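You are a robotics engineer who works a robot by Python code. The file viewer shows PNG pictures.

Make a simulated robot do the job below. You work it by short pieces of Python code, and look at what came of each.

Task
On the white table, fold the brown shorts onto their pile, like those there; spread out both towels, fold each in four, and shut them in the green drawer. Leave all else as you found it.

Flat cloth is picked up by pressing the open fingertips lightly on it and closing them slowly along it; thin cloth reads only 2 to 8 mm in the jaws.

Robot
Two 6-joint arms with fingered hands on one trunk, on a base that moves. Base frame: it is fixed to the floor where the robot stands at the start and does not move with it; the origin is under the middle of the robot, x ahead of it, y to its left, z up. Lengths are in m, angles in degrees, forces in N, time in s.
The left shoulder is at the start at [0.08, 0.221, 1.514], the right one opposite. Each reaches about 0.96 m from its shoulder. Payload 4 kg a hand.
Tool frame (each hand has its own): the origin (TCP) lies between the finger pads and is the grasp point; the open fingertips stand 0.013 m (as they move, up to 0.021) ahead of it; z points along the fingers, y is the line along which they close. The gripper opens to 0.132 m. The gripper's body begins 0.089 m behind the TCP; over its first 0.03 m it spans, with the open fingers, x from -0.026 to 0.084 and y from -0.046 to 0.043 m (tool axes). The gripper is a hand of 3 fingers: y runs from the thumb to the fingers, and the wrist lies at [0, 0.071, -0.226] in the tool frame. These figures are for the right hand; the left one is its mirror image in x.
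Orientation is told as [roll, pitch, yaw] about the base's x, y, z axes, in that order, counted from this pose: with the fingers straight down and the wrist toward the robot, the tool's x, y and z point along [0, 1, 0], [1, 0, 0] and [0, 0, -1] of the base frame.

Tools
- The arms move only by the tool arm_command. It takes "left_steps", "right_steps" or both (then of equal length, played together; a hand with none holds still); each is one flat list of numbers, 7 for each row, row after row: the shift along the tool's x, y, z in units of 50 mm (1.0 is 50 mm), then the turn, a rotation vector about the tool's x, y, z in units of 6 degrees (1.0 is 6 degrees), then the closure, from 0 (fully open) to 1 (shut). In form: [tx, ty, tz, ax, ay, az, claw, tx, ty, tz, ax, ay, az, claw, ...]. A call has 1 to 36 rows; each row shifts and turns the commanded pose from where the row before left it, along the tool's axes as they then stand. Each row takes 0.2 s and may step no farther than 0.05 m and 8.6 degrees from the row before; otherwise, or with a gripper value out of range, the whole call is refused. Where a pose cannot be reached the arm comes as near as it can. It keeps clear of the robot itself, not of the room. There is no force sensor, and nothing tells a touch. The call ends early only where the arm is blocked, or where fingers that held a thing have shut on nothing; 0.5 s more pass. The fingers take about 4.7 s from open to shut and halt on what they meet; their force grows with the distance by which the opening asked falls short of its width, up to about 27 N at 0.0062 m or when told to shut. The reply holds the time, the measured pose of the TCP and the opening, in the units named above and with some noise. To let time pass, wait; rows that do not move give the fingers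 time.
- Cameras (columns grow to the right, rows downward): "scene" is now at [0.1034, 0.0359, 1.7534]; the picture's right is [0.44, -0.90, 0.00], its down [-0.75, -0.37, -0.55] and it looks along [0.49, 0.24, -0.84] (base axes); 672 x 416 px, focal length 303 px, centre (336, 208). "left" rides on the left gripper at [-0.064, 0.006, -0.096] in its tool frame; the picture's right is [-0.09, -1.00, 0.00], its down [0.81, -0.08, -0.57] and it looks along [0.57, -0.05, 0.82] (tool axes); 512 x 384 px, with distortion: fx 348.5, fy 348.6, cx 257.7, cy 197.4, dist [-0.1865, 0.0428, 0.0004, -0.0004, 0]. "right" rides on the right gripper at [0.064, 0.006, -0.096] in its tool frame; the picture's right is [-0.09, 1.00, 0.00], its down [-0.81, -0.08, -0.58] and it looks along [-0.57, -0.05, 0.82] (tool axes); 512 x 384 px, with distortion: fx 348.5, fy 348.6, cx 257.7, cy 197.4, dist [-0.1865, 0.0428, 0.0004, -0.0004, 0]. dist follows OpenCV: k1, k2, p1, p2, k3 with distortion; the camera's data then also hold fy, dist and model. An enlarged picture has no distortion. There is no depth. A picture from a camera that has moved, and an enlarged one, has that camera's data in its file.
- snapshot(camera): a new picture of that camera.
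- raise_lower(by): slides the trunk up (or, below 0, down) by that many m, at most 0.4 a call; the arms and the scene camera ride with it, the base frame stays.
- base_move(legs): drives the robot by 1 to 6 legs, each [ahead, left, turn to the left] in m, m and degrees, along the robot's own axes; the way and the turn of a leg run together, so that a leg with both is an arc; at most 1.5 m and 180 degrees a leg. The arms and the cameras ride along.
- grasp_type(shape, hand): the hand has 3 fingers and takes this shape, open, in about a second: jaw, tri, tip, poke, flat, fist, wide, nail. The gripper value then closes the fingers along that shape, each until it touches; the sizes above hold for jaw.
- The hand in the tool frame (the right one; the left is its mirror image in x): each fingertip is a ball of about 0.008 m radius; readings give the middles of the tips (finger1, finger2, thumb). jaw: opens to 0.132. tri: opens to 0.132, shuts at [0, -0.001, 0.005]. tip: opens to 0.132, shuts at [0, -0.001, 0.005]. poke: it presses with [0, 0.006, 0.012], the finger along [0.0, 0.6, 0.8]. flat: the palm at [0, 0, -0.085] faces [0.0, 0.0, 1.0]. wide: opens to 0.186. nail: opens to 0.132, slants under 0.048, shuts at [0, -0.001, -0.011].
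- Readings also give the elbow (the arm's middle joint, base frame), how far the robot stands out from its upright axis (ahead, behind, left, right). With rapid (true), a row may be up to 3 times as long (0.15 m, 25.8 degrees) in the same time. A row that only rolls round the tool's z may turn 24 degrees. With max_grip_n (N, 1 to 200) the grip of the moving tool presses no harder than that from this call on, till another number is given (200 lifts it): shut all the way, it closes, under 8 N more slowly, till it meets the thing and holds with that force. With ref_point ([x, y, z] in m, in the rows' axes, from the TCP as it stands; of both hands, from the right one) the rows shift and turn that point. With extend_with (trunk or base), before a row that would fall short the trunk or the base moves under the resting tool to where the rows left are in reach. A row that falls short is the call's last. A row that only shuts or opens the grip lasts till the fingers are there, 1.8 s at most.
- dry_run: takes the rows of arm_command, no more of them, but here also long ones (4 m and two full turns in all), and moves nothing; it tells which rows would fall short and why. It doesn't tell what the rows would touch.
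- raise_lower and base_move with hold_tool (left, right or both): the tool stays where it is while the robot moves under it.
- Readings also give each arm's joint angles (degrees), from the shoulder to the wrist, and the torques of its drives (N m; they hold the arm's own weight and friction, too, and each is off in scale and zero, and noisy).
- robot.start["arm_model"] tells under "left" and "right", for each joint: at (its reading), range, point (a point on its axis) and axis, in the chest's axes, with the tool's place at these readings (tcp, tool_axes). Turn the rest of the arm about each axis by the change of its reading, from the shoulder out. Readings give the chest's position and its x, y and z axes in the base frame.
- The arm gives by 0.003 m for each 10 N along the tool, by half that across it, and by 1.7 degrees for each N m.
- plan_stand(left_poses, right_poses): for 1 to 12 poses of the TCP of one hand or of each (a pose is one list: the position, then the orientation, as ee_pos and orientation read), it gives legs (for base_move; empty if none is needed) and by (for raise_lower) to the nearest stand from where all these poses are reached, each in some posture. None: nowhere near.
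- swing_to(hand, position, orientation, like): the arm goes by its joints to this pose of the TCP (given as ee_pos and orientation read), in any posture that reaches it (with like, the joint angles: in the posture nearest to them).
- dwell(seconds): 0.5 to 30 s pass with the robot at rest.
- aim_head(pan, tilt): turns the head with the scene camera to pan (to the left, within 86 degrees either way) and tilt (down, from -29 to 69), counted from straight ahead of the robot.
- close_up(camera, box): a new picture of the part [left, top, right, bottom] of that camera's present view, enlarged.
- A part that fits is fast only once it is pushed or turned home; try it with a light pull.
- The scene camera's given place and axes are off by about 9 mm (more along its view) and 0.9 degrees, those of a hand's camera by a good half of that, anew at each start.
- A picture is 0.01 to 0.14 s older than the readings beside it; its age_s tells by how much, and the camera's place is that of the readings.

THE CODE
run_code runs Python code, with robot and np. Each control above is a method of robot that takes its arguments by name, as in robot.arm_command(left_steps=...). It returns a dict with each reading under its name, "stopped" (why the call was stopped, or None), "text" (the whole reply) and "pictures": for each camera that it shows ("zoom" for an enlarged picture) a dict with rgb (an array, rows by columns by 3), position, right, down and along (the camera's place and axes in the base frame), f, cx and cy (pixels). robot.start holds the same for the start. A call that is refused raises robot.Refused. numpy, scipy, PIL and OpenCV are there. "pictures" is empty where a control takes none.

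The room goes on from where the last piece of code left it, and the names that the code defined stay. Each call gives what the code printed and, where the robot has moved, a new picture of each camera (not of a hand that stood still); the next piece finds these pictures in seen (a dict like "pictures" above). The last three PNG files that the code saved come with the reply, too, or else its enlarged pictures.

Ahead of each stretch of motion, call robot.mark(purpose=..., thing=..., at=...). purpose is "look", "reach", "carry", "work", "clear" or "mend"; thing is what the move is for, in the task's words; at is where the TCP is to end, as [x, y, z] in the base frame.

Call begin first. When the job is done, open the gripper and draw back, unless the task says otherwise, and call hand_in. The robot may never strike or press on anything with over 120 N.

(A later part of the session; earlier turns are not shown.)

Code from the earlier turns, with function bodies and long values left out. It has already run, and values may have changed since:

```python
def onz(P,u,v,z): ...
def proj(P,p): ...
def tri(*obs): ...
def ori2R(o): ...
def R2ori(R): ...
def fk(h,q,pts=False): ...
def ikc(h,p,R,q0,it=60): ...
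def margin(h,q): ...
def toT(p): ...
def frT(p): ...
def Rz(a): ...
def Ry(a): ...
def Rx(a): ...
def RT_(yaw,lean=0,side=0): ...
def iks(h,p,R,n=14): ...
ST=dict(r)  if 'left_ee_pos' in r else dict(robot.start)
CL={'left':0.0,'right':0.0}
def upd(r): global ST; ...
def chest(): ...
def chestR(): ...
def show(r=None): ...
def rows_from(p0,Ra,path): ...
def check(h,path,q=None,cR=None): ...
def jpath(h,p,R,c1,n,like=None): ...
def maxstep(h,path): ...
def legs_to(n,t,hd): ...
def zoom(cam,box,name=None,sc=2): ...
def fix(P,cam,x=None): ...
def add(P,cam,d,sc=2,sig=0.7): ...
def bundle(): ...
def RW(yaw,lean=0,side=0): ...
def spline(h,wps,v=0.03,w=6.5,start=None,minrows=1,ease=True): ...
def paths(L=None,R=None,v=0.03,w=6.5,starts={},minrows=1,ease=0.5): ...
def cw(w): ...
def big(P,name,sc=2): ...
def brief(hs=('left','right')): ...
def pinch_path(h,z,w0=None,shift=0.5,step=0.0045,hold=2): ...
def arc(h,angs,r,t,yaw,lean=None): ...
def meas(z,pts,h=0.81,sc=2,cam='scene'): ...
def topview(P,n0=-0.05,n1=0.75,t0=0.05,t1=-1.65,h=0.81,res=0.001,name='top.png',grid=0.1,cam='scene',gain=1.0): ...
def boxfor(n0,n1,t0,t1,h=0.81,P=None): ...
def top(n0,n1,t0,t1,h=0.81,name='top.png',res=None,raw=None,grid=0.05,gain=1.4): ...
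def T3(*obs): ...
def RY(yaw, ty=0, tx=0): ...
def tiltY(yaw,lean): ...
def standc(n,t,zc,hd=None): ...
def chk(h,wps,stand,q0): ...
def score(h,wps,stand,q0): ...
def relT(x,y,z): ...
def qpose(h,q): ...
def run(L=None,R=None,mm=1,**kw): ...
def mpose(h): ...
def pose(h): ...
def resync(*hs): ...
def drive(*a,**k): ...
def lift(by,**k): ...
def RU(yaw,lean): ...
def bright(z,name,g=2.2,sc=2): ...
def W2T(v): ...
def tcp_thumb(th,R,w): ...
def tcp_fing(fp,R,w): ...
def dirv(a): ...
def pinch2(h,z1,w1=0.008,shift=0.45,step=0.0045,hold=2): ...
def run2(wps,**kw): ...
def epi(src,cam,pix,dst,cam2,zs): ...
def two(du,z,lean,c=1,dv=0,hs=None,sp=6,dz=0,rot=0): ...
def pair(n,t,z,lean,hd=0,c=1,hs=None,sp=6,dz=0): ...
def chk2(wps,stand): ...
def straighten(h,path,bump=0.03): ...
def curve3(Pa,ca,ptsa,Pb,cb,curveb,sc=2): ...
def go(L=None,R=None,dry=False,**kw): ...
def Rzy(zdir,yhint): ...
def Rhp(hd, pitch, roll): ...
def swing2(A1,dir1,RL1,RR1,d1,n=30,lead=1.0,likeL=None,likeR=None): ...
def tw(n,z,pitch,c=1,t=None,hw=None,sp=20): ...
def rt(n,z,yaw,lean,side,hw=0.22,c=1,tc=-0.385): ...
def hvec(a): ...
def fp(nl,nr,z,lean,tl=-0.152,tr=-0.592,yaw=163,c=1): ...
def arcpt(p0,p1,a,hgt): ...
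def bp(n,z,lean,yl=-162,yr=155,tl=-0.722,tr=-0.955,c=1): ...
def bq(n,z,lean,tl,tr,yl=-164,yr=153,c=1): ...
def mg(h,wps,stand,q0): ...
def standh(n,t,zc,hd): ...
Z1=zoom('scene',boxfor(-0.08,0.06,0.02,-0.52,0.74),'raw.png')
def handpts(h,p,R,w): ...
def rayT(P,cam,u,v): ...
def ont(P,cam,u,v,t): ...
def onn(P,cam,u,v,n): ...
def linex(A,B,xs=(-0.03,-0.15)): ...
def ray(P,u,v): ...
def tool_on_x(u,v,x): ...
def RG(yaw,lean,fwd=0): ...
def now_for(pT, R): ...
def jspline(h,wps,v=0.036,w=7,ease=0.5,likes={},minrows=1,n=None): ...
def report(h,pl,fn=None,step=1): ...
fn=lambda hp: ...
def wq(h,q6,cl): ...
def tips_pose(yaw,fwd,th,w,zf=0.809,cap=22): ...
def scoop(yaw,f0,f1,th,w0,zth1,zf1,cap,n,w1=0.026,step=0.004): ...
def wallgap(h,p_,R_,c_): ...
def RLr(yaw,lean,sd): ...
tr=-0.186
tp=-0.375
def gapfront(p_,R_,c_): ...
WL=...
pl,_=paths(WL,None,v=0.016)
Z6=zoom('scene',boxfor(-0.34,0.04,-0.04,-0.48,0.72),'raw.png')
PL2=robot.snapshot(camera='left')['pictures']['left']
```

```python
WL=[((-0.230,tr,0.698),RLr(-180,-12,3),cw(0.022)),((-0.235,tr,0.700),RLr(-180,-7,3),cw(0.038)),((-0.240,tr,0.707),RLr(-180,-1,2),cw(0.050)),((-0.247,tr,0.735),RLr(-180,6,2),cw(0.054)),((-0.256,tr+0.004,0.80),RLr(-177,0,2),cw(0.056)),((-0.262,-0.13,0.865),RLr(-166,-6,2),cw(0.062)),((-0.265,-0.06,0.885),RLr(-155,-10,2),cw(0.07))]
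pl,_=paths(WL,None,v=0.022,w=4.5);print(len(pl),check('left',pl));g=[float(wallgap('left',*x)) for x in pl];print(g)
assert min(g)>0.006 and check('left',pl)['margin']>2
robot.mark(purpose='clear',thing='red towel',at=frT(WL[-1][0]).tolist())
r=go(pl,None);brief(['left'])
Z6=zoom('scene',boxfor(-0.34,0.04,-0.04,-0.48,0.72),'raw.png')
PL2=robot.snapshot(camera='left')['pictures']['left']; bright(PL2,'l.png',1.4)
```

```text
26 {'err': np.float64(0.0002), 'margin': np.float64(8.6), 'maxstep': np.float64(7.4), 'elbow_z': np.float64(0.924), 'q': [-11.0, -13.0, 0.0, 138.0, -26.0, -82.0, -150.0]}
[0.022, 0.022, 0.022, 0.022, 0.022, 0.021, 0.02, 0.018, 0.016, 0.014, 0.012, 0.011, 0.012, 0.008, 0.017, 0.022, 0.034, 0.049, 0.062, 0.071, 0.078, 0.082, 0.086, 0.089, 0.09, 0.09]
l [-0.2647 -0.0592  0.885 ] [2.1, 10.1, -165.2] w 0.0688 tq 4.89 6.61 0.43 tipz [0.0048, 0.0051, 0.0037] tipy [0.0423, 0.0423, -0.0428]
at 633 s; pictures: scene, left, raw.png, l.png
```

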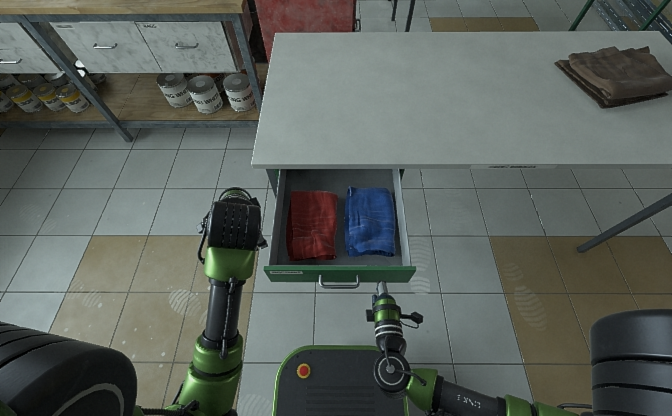

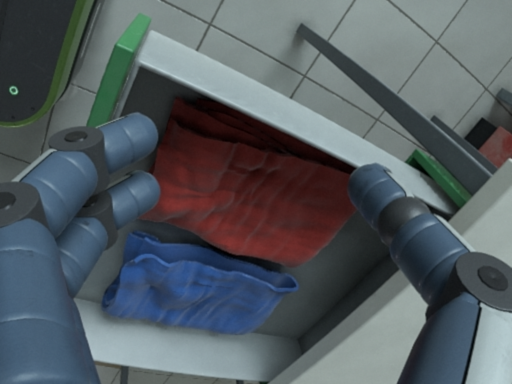

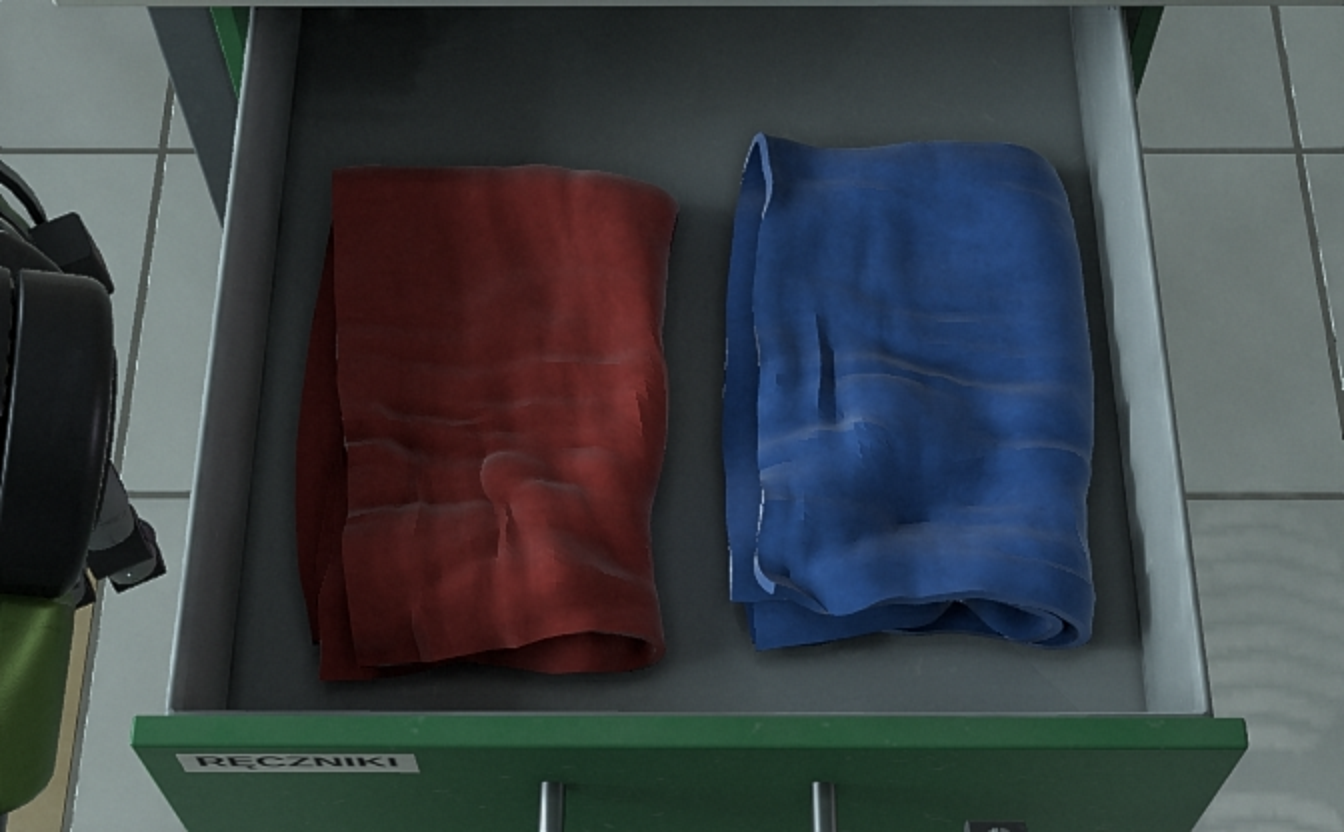

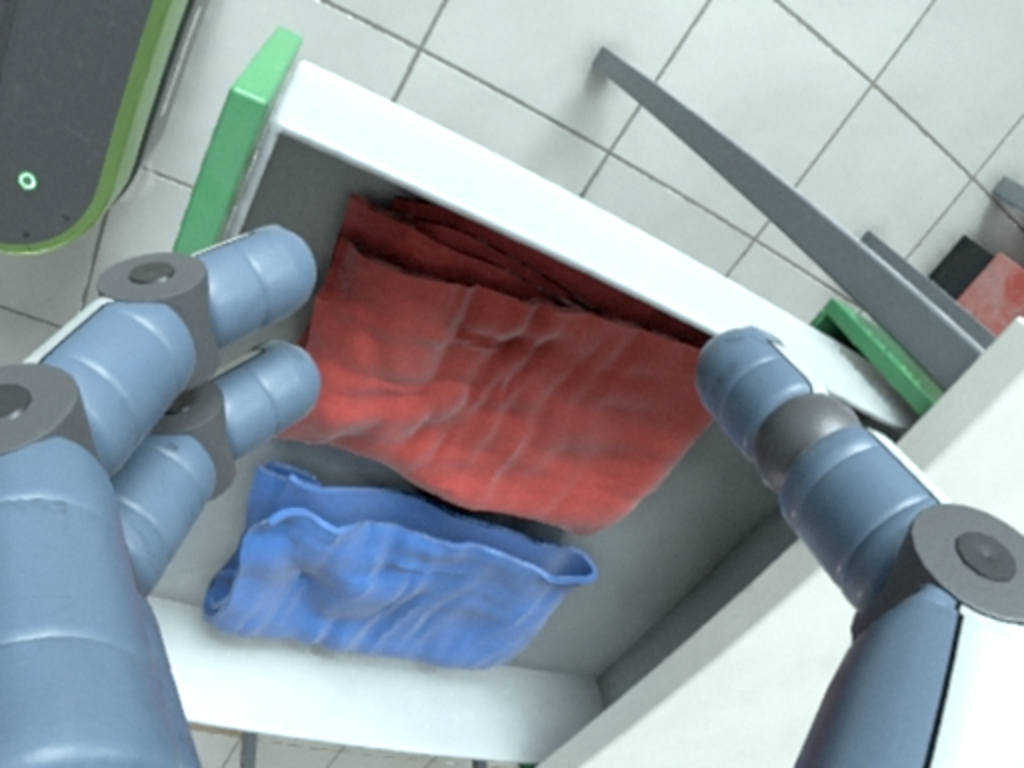

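```python
a=robot.close_up(camera='scene',box=[280,222,400,270])['pictures']['zoom'];bright(a,'raw.png',1.7)
b=robot.close_up(camera='left',box=[150,80,380,250])['pictures']['zoom'];bright(b,'l.png',1.7)
c=robot.close_up(camera='left',box=[90,215,320,345])['pictures']['zoom'];bright(c,'r.png',1.3)
T3((Z6,'scene',760,134),(PL2,'left',596,576));T3((Z6,'scene',321,681),(PL2,'left',354,195));T3((Z6,'scene',754,650),(PL2,'left',258,470));T3((Z6,'scene',358,666),(PL2,'left',344,237))
meas(Z6,[(332,170),(676,205),(660,660),(297,450),(1050,160),(1090,630),(724,420)],h=0.695)
```

```text
[-0.0125 -0.2988  0.6925] [0.0005 0.0005]
[-0.2726 -0.1188  0.6819] [0.0001 0.0001]
[-0.2578 -0.2938  0.6827] [0.0004 0.0004]
[-0.27   -0.1349  0.6925] [0.0001 0.0001]
(332, 170) [-0.0346 -0.1045  0.695 ]
(676, 205) [-0.0523 -0.2605  0.695 ]
(660, 660) [-0.2675 -0.2557  0.695 ]
(297, 450) [-0.1756 -0.1019  0.695 ]
(1050, 160) [-0.0269 -0.4298  0.695 ]
(1090, 630) [-0.2533 -0.4283  0.695 ]
(724, 420) [-0.16   -0.2817  0.695 ]
at 633 s; pictures: raw.png, l.png, r.png
```

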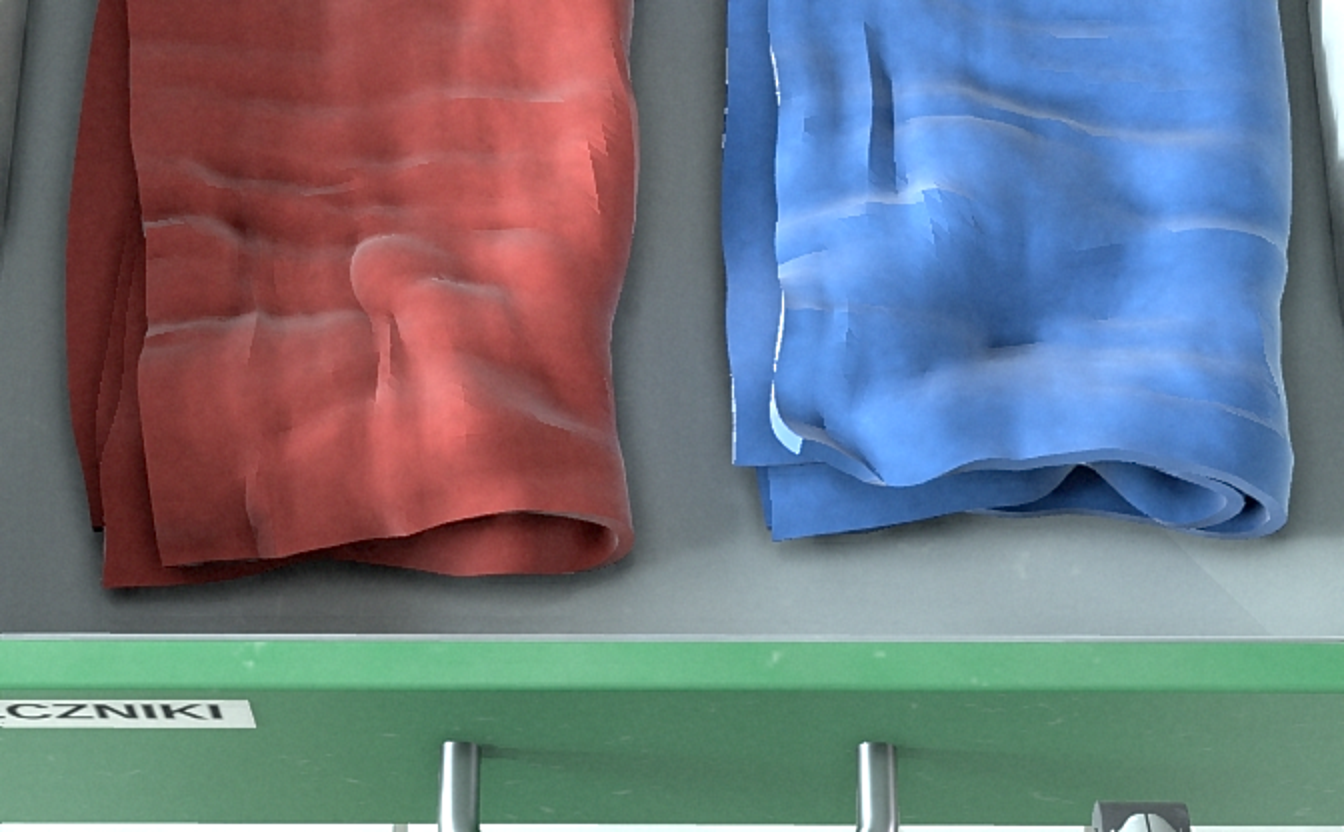

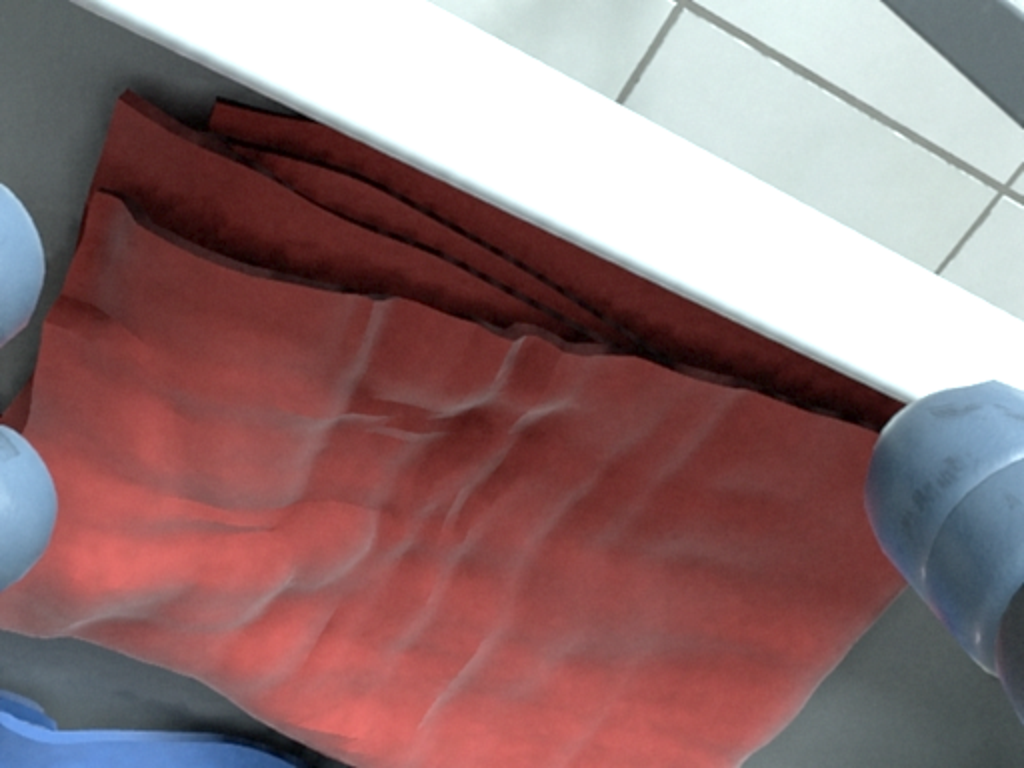

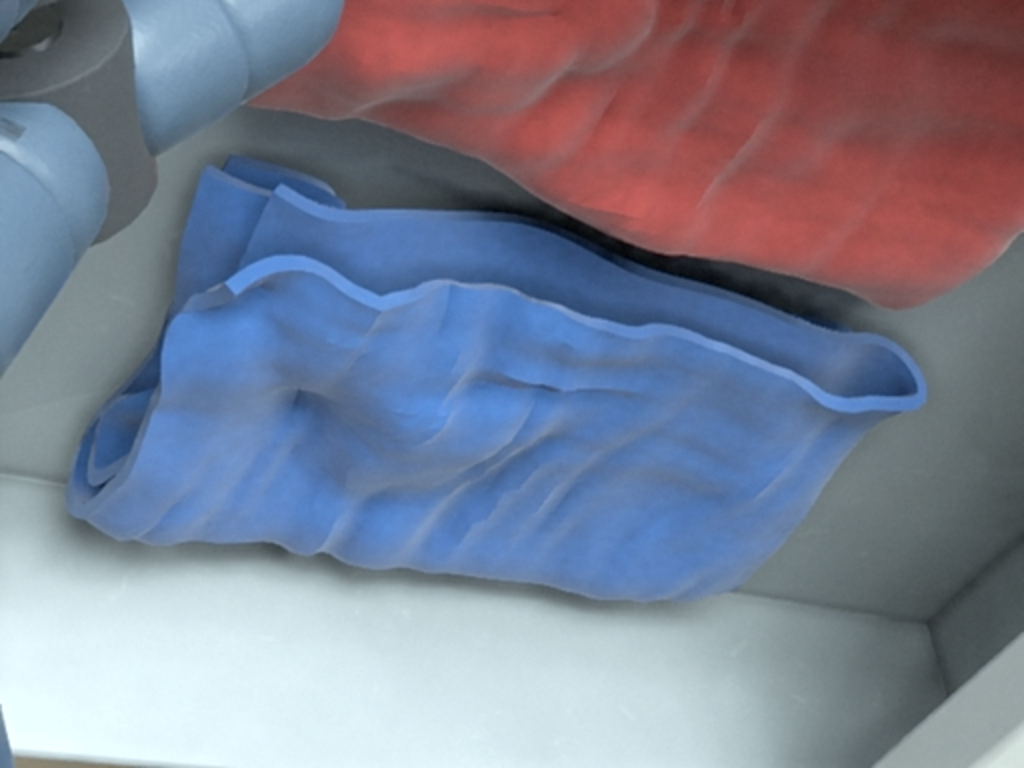

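```python
Rp=RG(180,-44)
WR=[((-0.352,tp,0.697),RG(180,-40),1.0),((-0.32,tp,0.694),RG(180,-42),1.0),((-0.20,tp+0.001,0.693),Rp,1.0),((-0.028,tp+0.002,0.693),Rp,1.0)]
_,a=paths(None,WR[:2],v=0.011,ease=0.0);_,b=paths(None,WR[2:],v=0.022,ease=0.0,starts={'right':a[-1]})
# slow in, steady middle, slow out
n0=toT(pose('right')[0])[0];steps=[0.006,0.007,0.007,0.008,0.011,0.015,0.02]+[0.023]*9+[0.02,0.016,0.012,0.009,0.006]
xs=n0+np.cumsum(steps)*((-0.028-n0)/sum(steps))
P=[(frT((x,np.interp(x,[-0.35,0],[tp,tp+0.002]),np.interp(x,[n0,-0.35,-0.30],[0.705,0.696,0.693]))),RG(180,-np.interp(x,[n0,-0.35,-0.2],[38,40,44])),1.0) for x in xs]
print(len(P),check('right',P));report('right',P,step=4)
assert check('right',P)['maxstep']<14
robot.mark(purpose='work',thing='green drawer',at=frT((-0.016,tp,0.693)).tolist())
r=go(None,P);brief(['right']);print(ST['right_joint torques'])
Z8=zoom('scene',boxfor(-0.08,0.06,0.02,-0.52,0.74),'raw.png')
PL2=robot.snapshot(camera='left')['pictures']['left']; bright(PL2,'l.png',1.2)
```

```text
21 {'err': np.float64(0.0002), 'margin': np.float64(30.6), 'maxstep': np.float64(5.2), 'elbow_z': np.float64(0.924), 'q': [-17.0, 6.0, 0.0, 69.0, -115.0, -20.0, -61.0]}
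[-0.366 -0.375  0.703] 0.0 [-66 -35 108 -85 -65 -76] 0.0 
[-0.333 -0.375  0.695] 0.0 [-56 -33 104 -91 -55 -74] 0.0 
[-0.252 -0.374  0.693] 0.0 [-37 -25  98 -99 -38 -73] 0.0 
[-0.16  -0.374  0.693] 0.0 [ -26  -13   89 -105  -27  -70] 0.0 
[-0.071 -0.373  0.693] 0.0 [ -19   -1   77 -110  -21  -67] 0.0 
[-0.028 -0.373  0.693] 0.0 [ -17    6   69 -115  -20  -61] 0.0001 
r [-0.032  -0.3727  0.6928] [0.1, 44.3, 169.7] w 0.0 tq 17.17 8.06 -0.63 tipz [0.0054, 0.0055, 0.0014] tipy [0.006, 0.0054, -0.0025]
[0.62, 17.17, -0.02, 8.06, -0.49, -0.63, 0.11]
at 638 s; pictures: scene, right, raw.png, l.png
```

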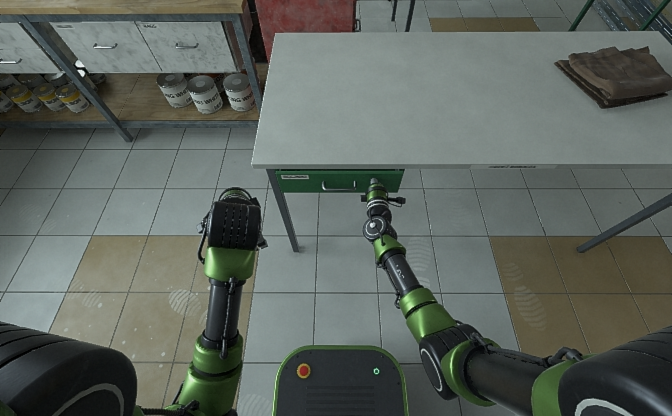

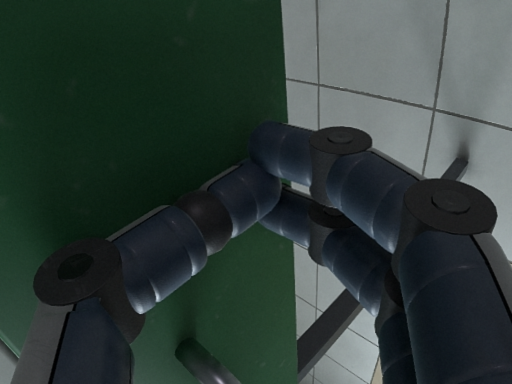

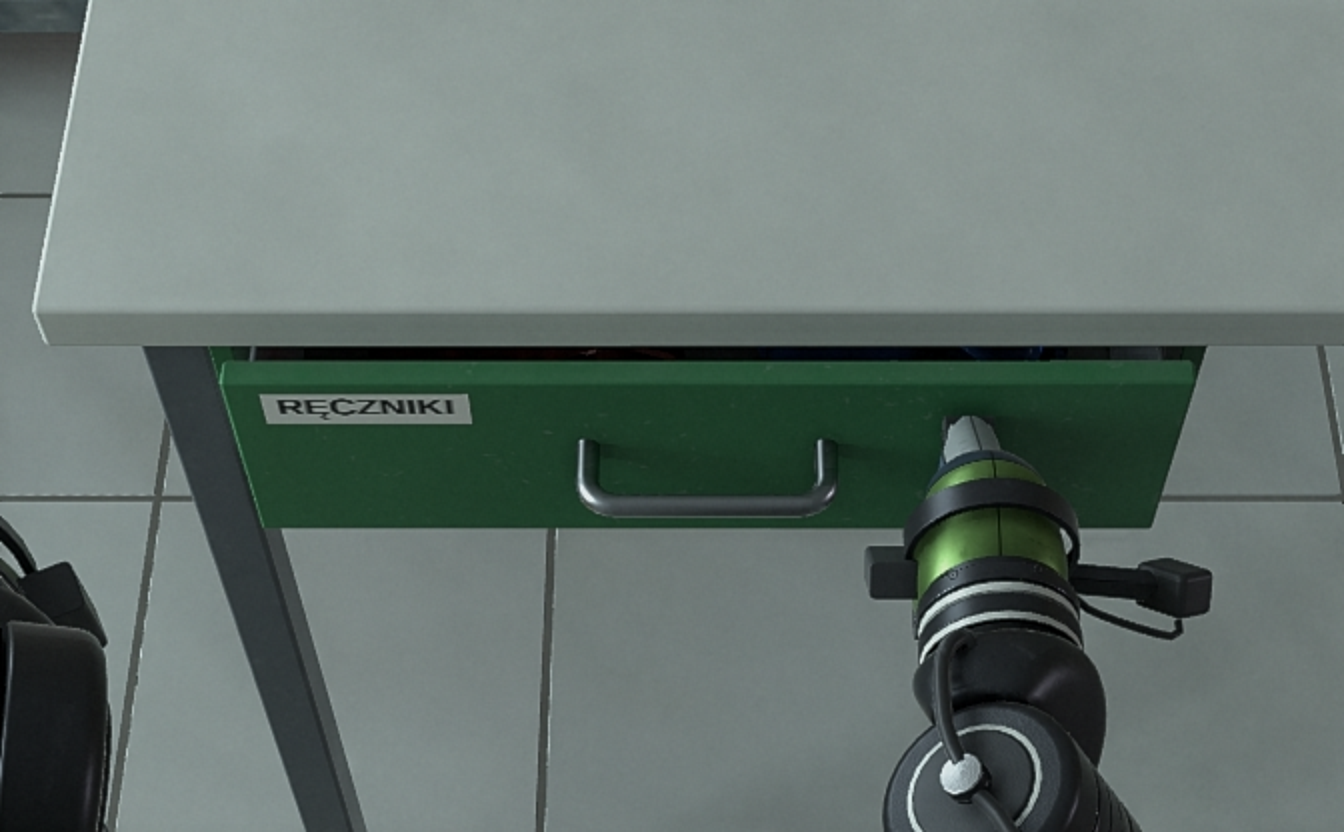

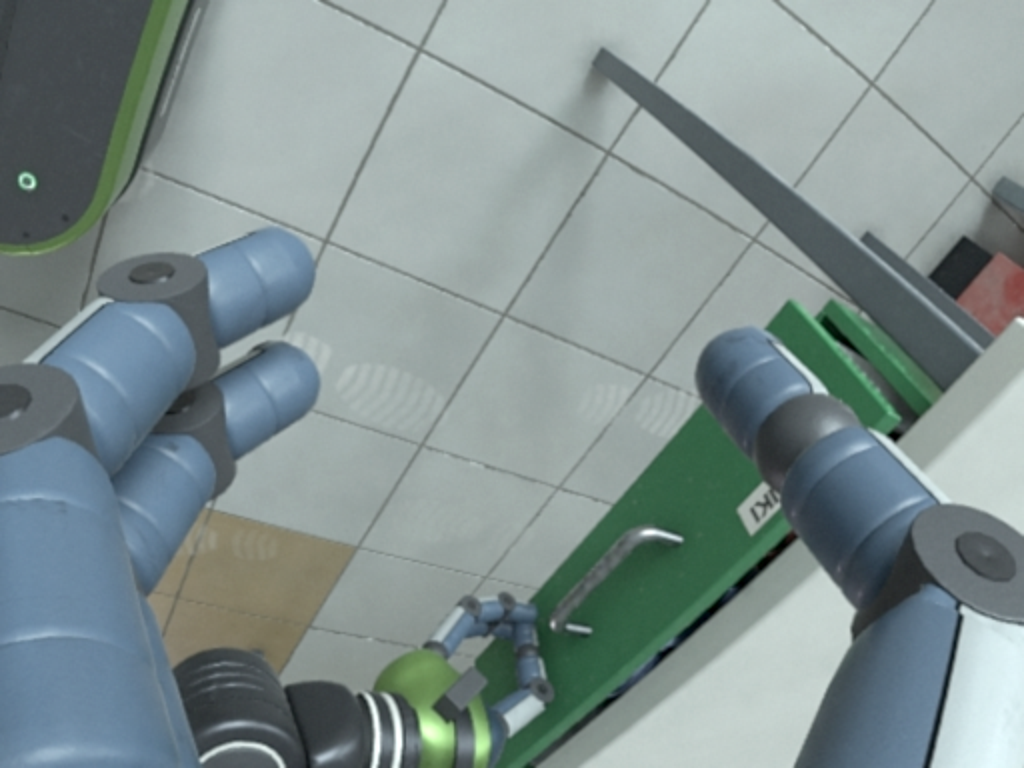

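```python
T3((Z8,'scene',589,443),(PL2,'left',680,540));T3((Z8,'scene',826,443),(PL2,'left',590,631));T3((Z8,'scene',263,527),(PL2,'left',766,326))
meas(Z8,[(700,312)],h=0.8015);meas(Z1,[(700,312)],h=0.8015)
meas(Z8,[(589,443),(826,443)],h=0.7306);meas(Z1,[(617,404),(852,404)],h=0.7306)
```

```text
[-0.0187 -0.2149  0.729 ] [0. 0.]
[-0.0178 -0.3152  0.729 ] [0.0002 0.0002]
[-0.051  -0.0779  0.7036] [0.005 0.005]
(700, 312) [-0.0059 -0.2617  0.8015]
(700, 312) [-0.0064 -0.2642  0.8015]
(589, 443) [-0.0199 -0.215   0.7306]
(826, 443) [-0.0192 -0.3151  0.7306]
(617, 404) [ 0.0008 -0.2141  0.7306]
(852, 404) [ 0.0015 -0.3139  0.7306]
at 638 s; pictures: none, as the robot has not moved
```

```python
P=[(frT((x,tp+0.002,0.693)),Rp,1.0) for x in(-0.023,-0.017,-0.012,-0.008,-0.0055,-0.0045)]
r=go(None,P);brief(['right']);print(ST['right_joint torques'],'lag',-0.0045-toT(ST['right_ee_pos'])[0])
Z8=zoom('scene',boxfor(-0.08,0.06,0.02,-0.52,0.74),'raw.png')
PL2=robot.snapshot(camera='left')['pictures']['left']; bright(PL2,'l.png',1.2)
```

```text
r [-0.01   -0.3725  0.6936] [0.1, 44.4, 169.7] w 0.0 tq 19.57 10.08 -0.75 tipz [0.0054, 0.0055, 0.0007] tipy [0.006, 0.0054, -0.0011]
[0.38, 19.57, -0.34, 10.08, -0.51, -0.75, 0.24] lag 0.005465058819525587
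at 639 s; pictures: scene, right, raw.png, l.png
```

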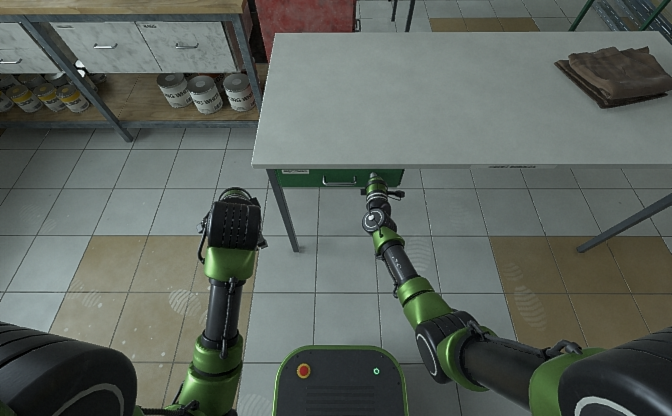

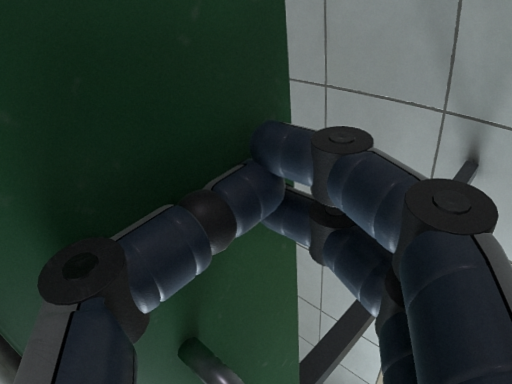

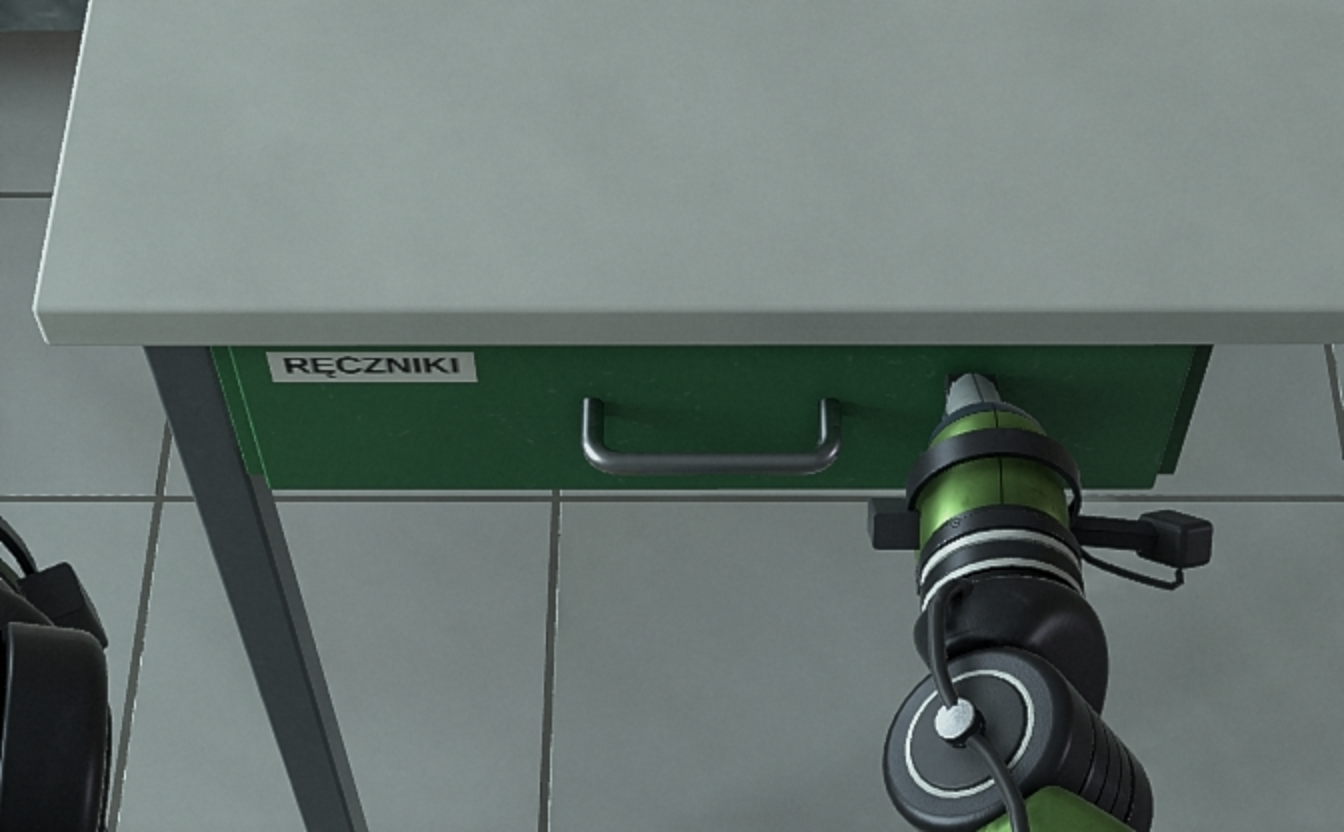

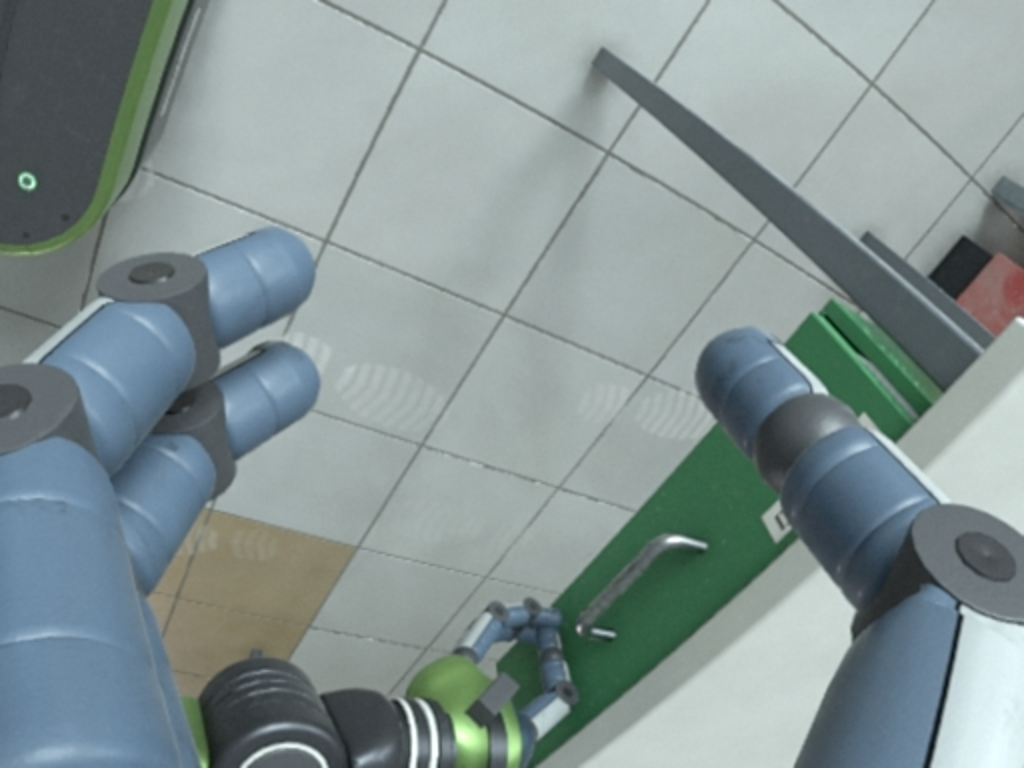

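```python
WR=[((-0.06,tp,0.70),Rp,cw(0.012)),((-0.16,-0.41,0.76),RG(176,-34),cw(0.07)),((-0.245,-0.47,0.86),RG(166,-20),0.0)]
_,pr=paths(None,WR,v=0.02,ease=0.2);pL_,RL_=pose('left');c0=CL['left']
pl=[(pL_,RL_,c0*max(0,1-k/16)) for k in range(1,len(pr)+1)]
print(len(pr),check('right',pr))
assert check('right',pr)['maxstep']<15 and check('right',pr)['err']<1e-3
robot.mark(purpose='clear',thing='green drawer',at=frT(WR[-1][0]).tolist())
r=go(pl,pr);brief()
Z9=zoom('scene',boxfor(-0.08,0.06,0.02,-0.52,0.74),'raw.png')
meas(Z9,[(593,402),(829,402)],h=0.7306)
a=robot.close_up(camera='scene',box=[540,30,672,120])['pictures']['zoom'];bright(a,'r.png',1.5)
```

```text
26 {'err': np.float64(0.0), 'margin': np.float64(12.2), 'maxstep': np.float64(6.6), 'elbow_z': np.float64(0.924), 'q': [-14.0, -19.0, 0.0, 135.0, -28.0, -62.0, -151.0]}
l [-0.2645 -0.0598  0.8845] [2.0, 10.1, -165.2] w 0.1314 tq 4.44 5.84 0.57 tipz [0.0051, 0.0049, 0.0042] tipy [0.0736, 0.0741, -0.0765]
r [-0.2456 -0.4686  0.859 ] [0.0, 20.2, 155.5] w 0.132 tq 3.24 7.51 0.73 tipz [0.0054, 0.0054, 0.0039] tipy [0.0738, 0.0736, -0.0748]
(593, 402) [ 0.0018 -0.2162  0.7306]
(829, 402) [ 0.0024 -0.3169  0.7306]
at 646 s; pictures: scene, right, left, raw.png, r.png
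```

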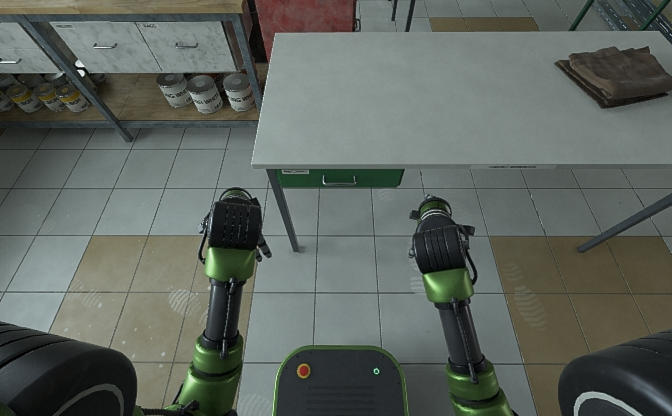

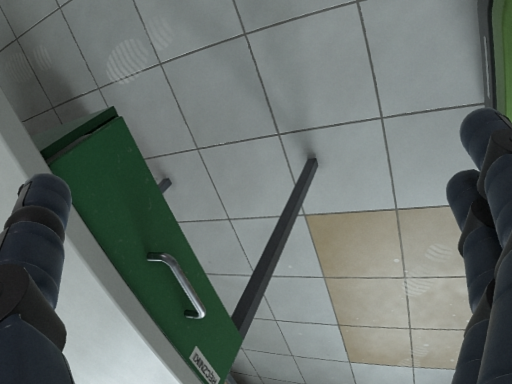

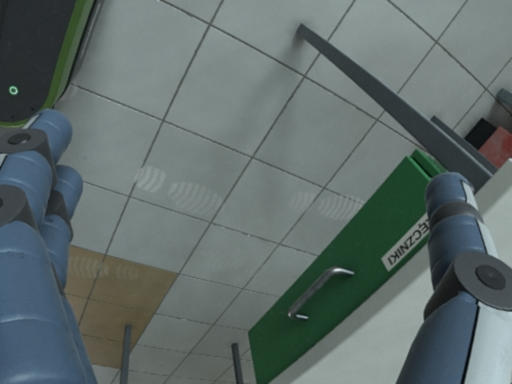

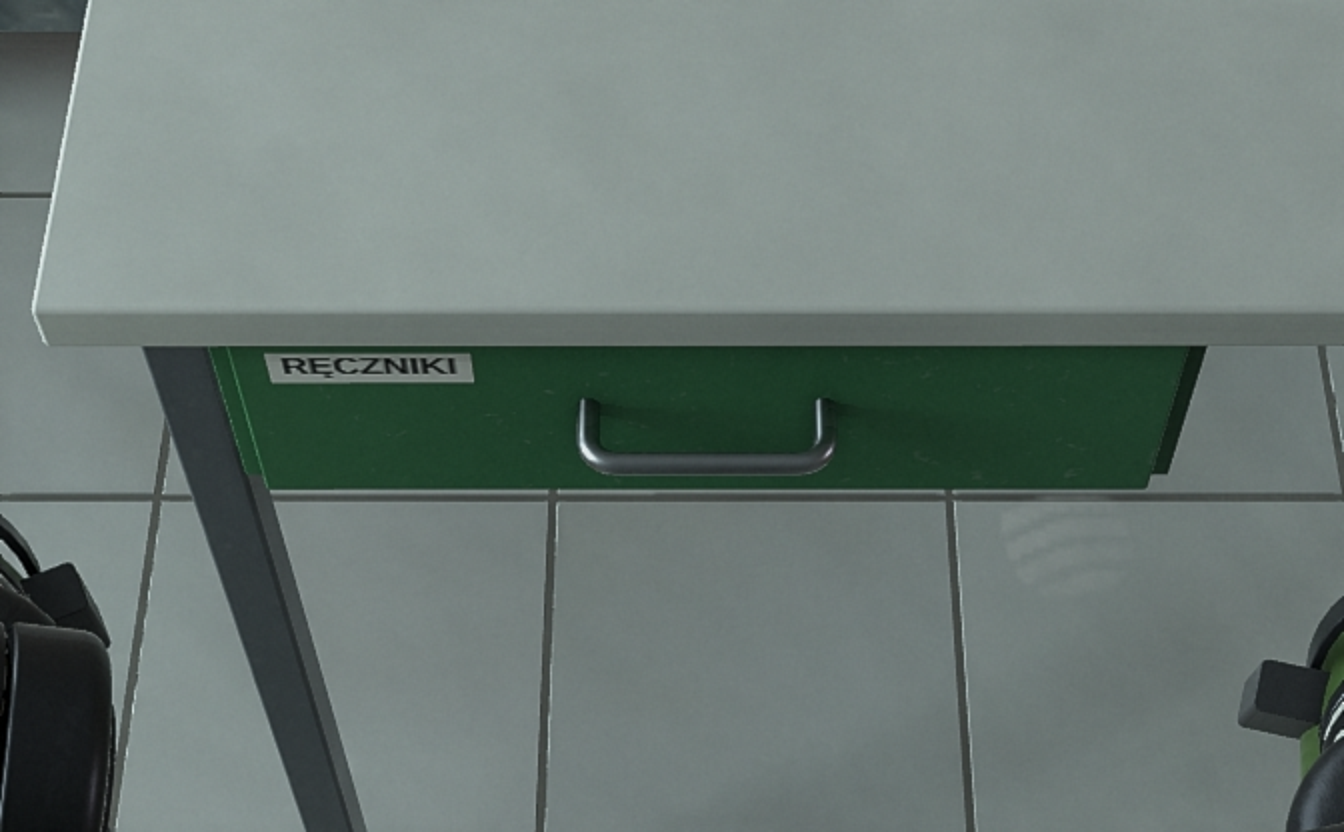

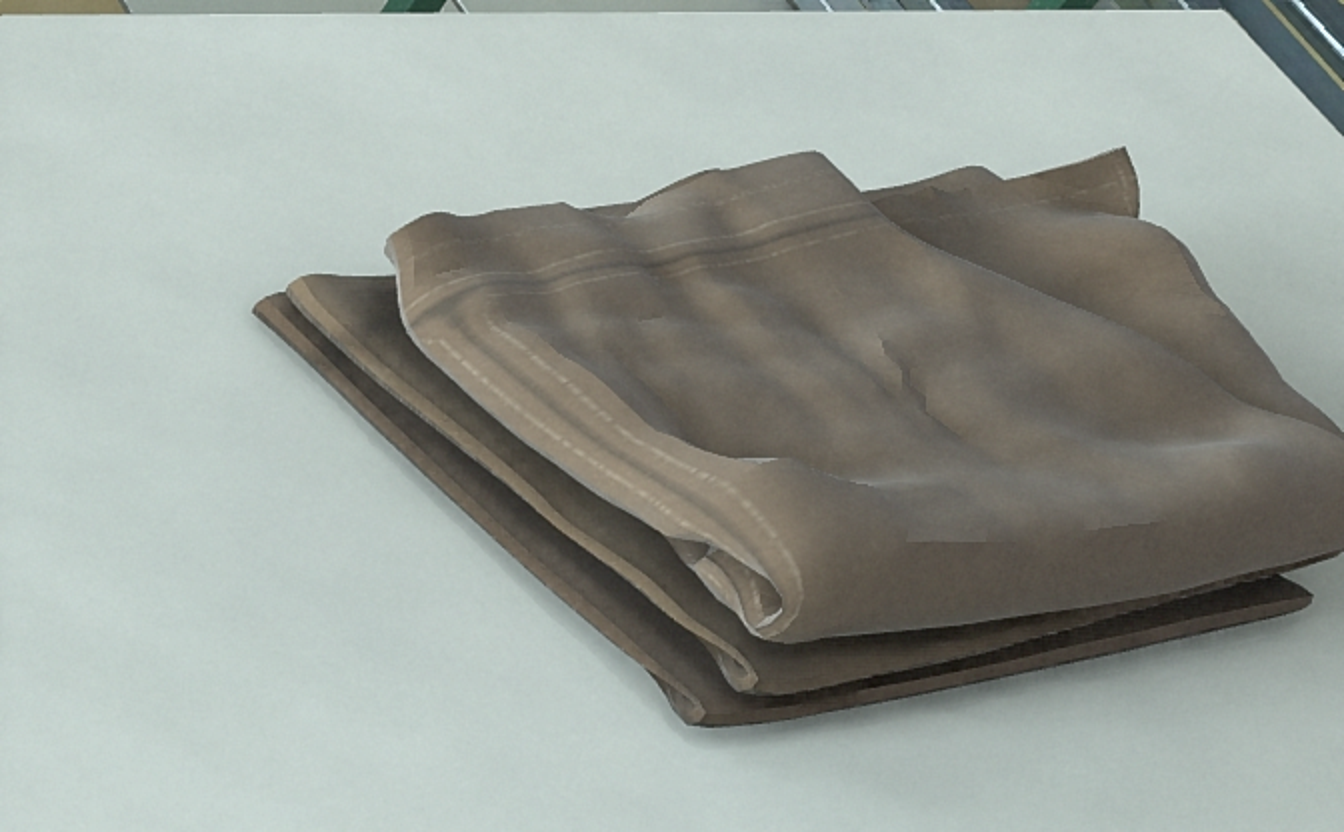

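Request:
hand_in()

```text
Handed in.
```

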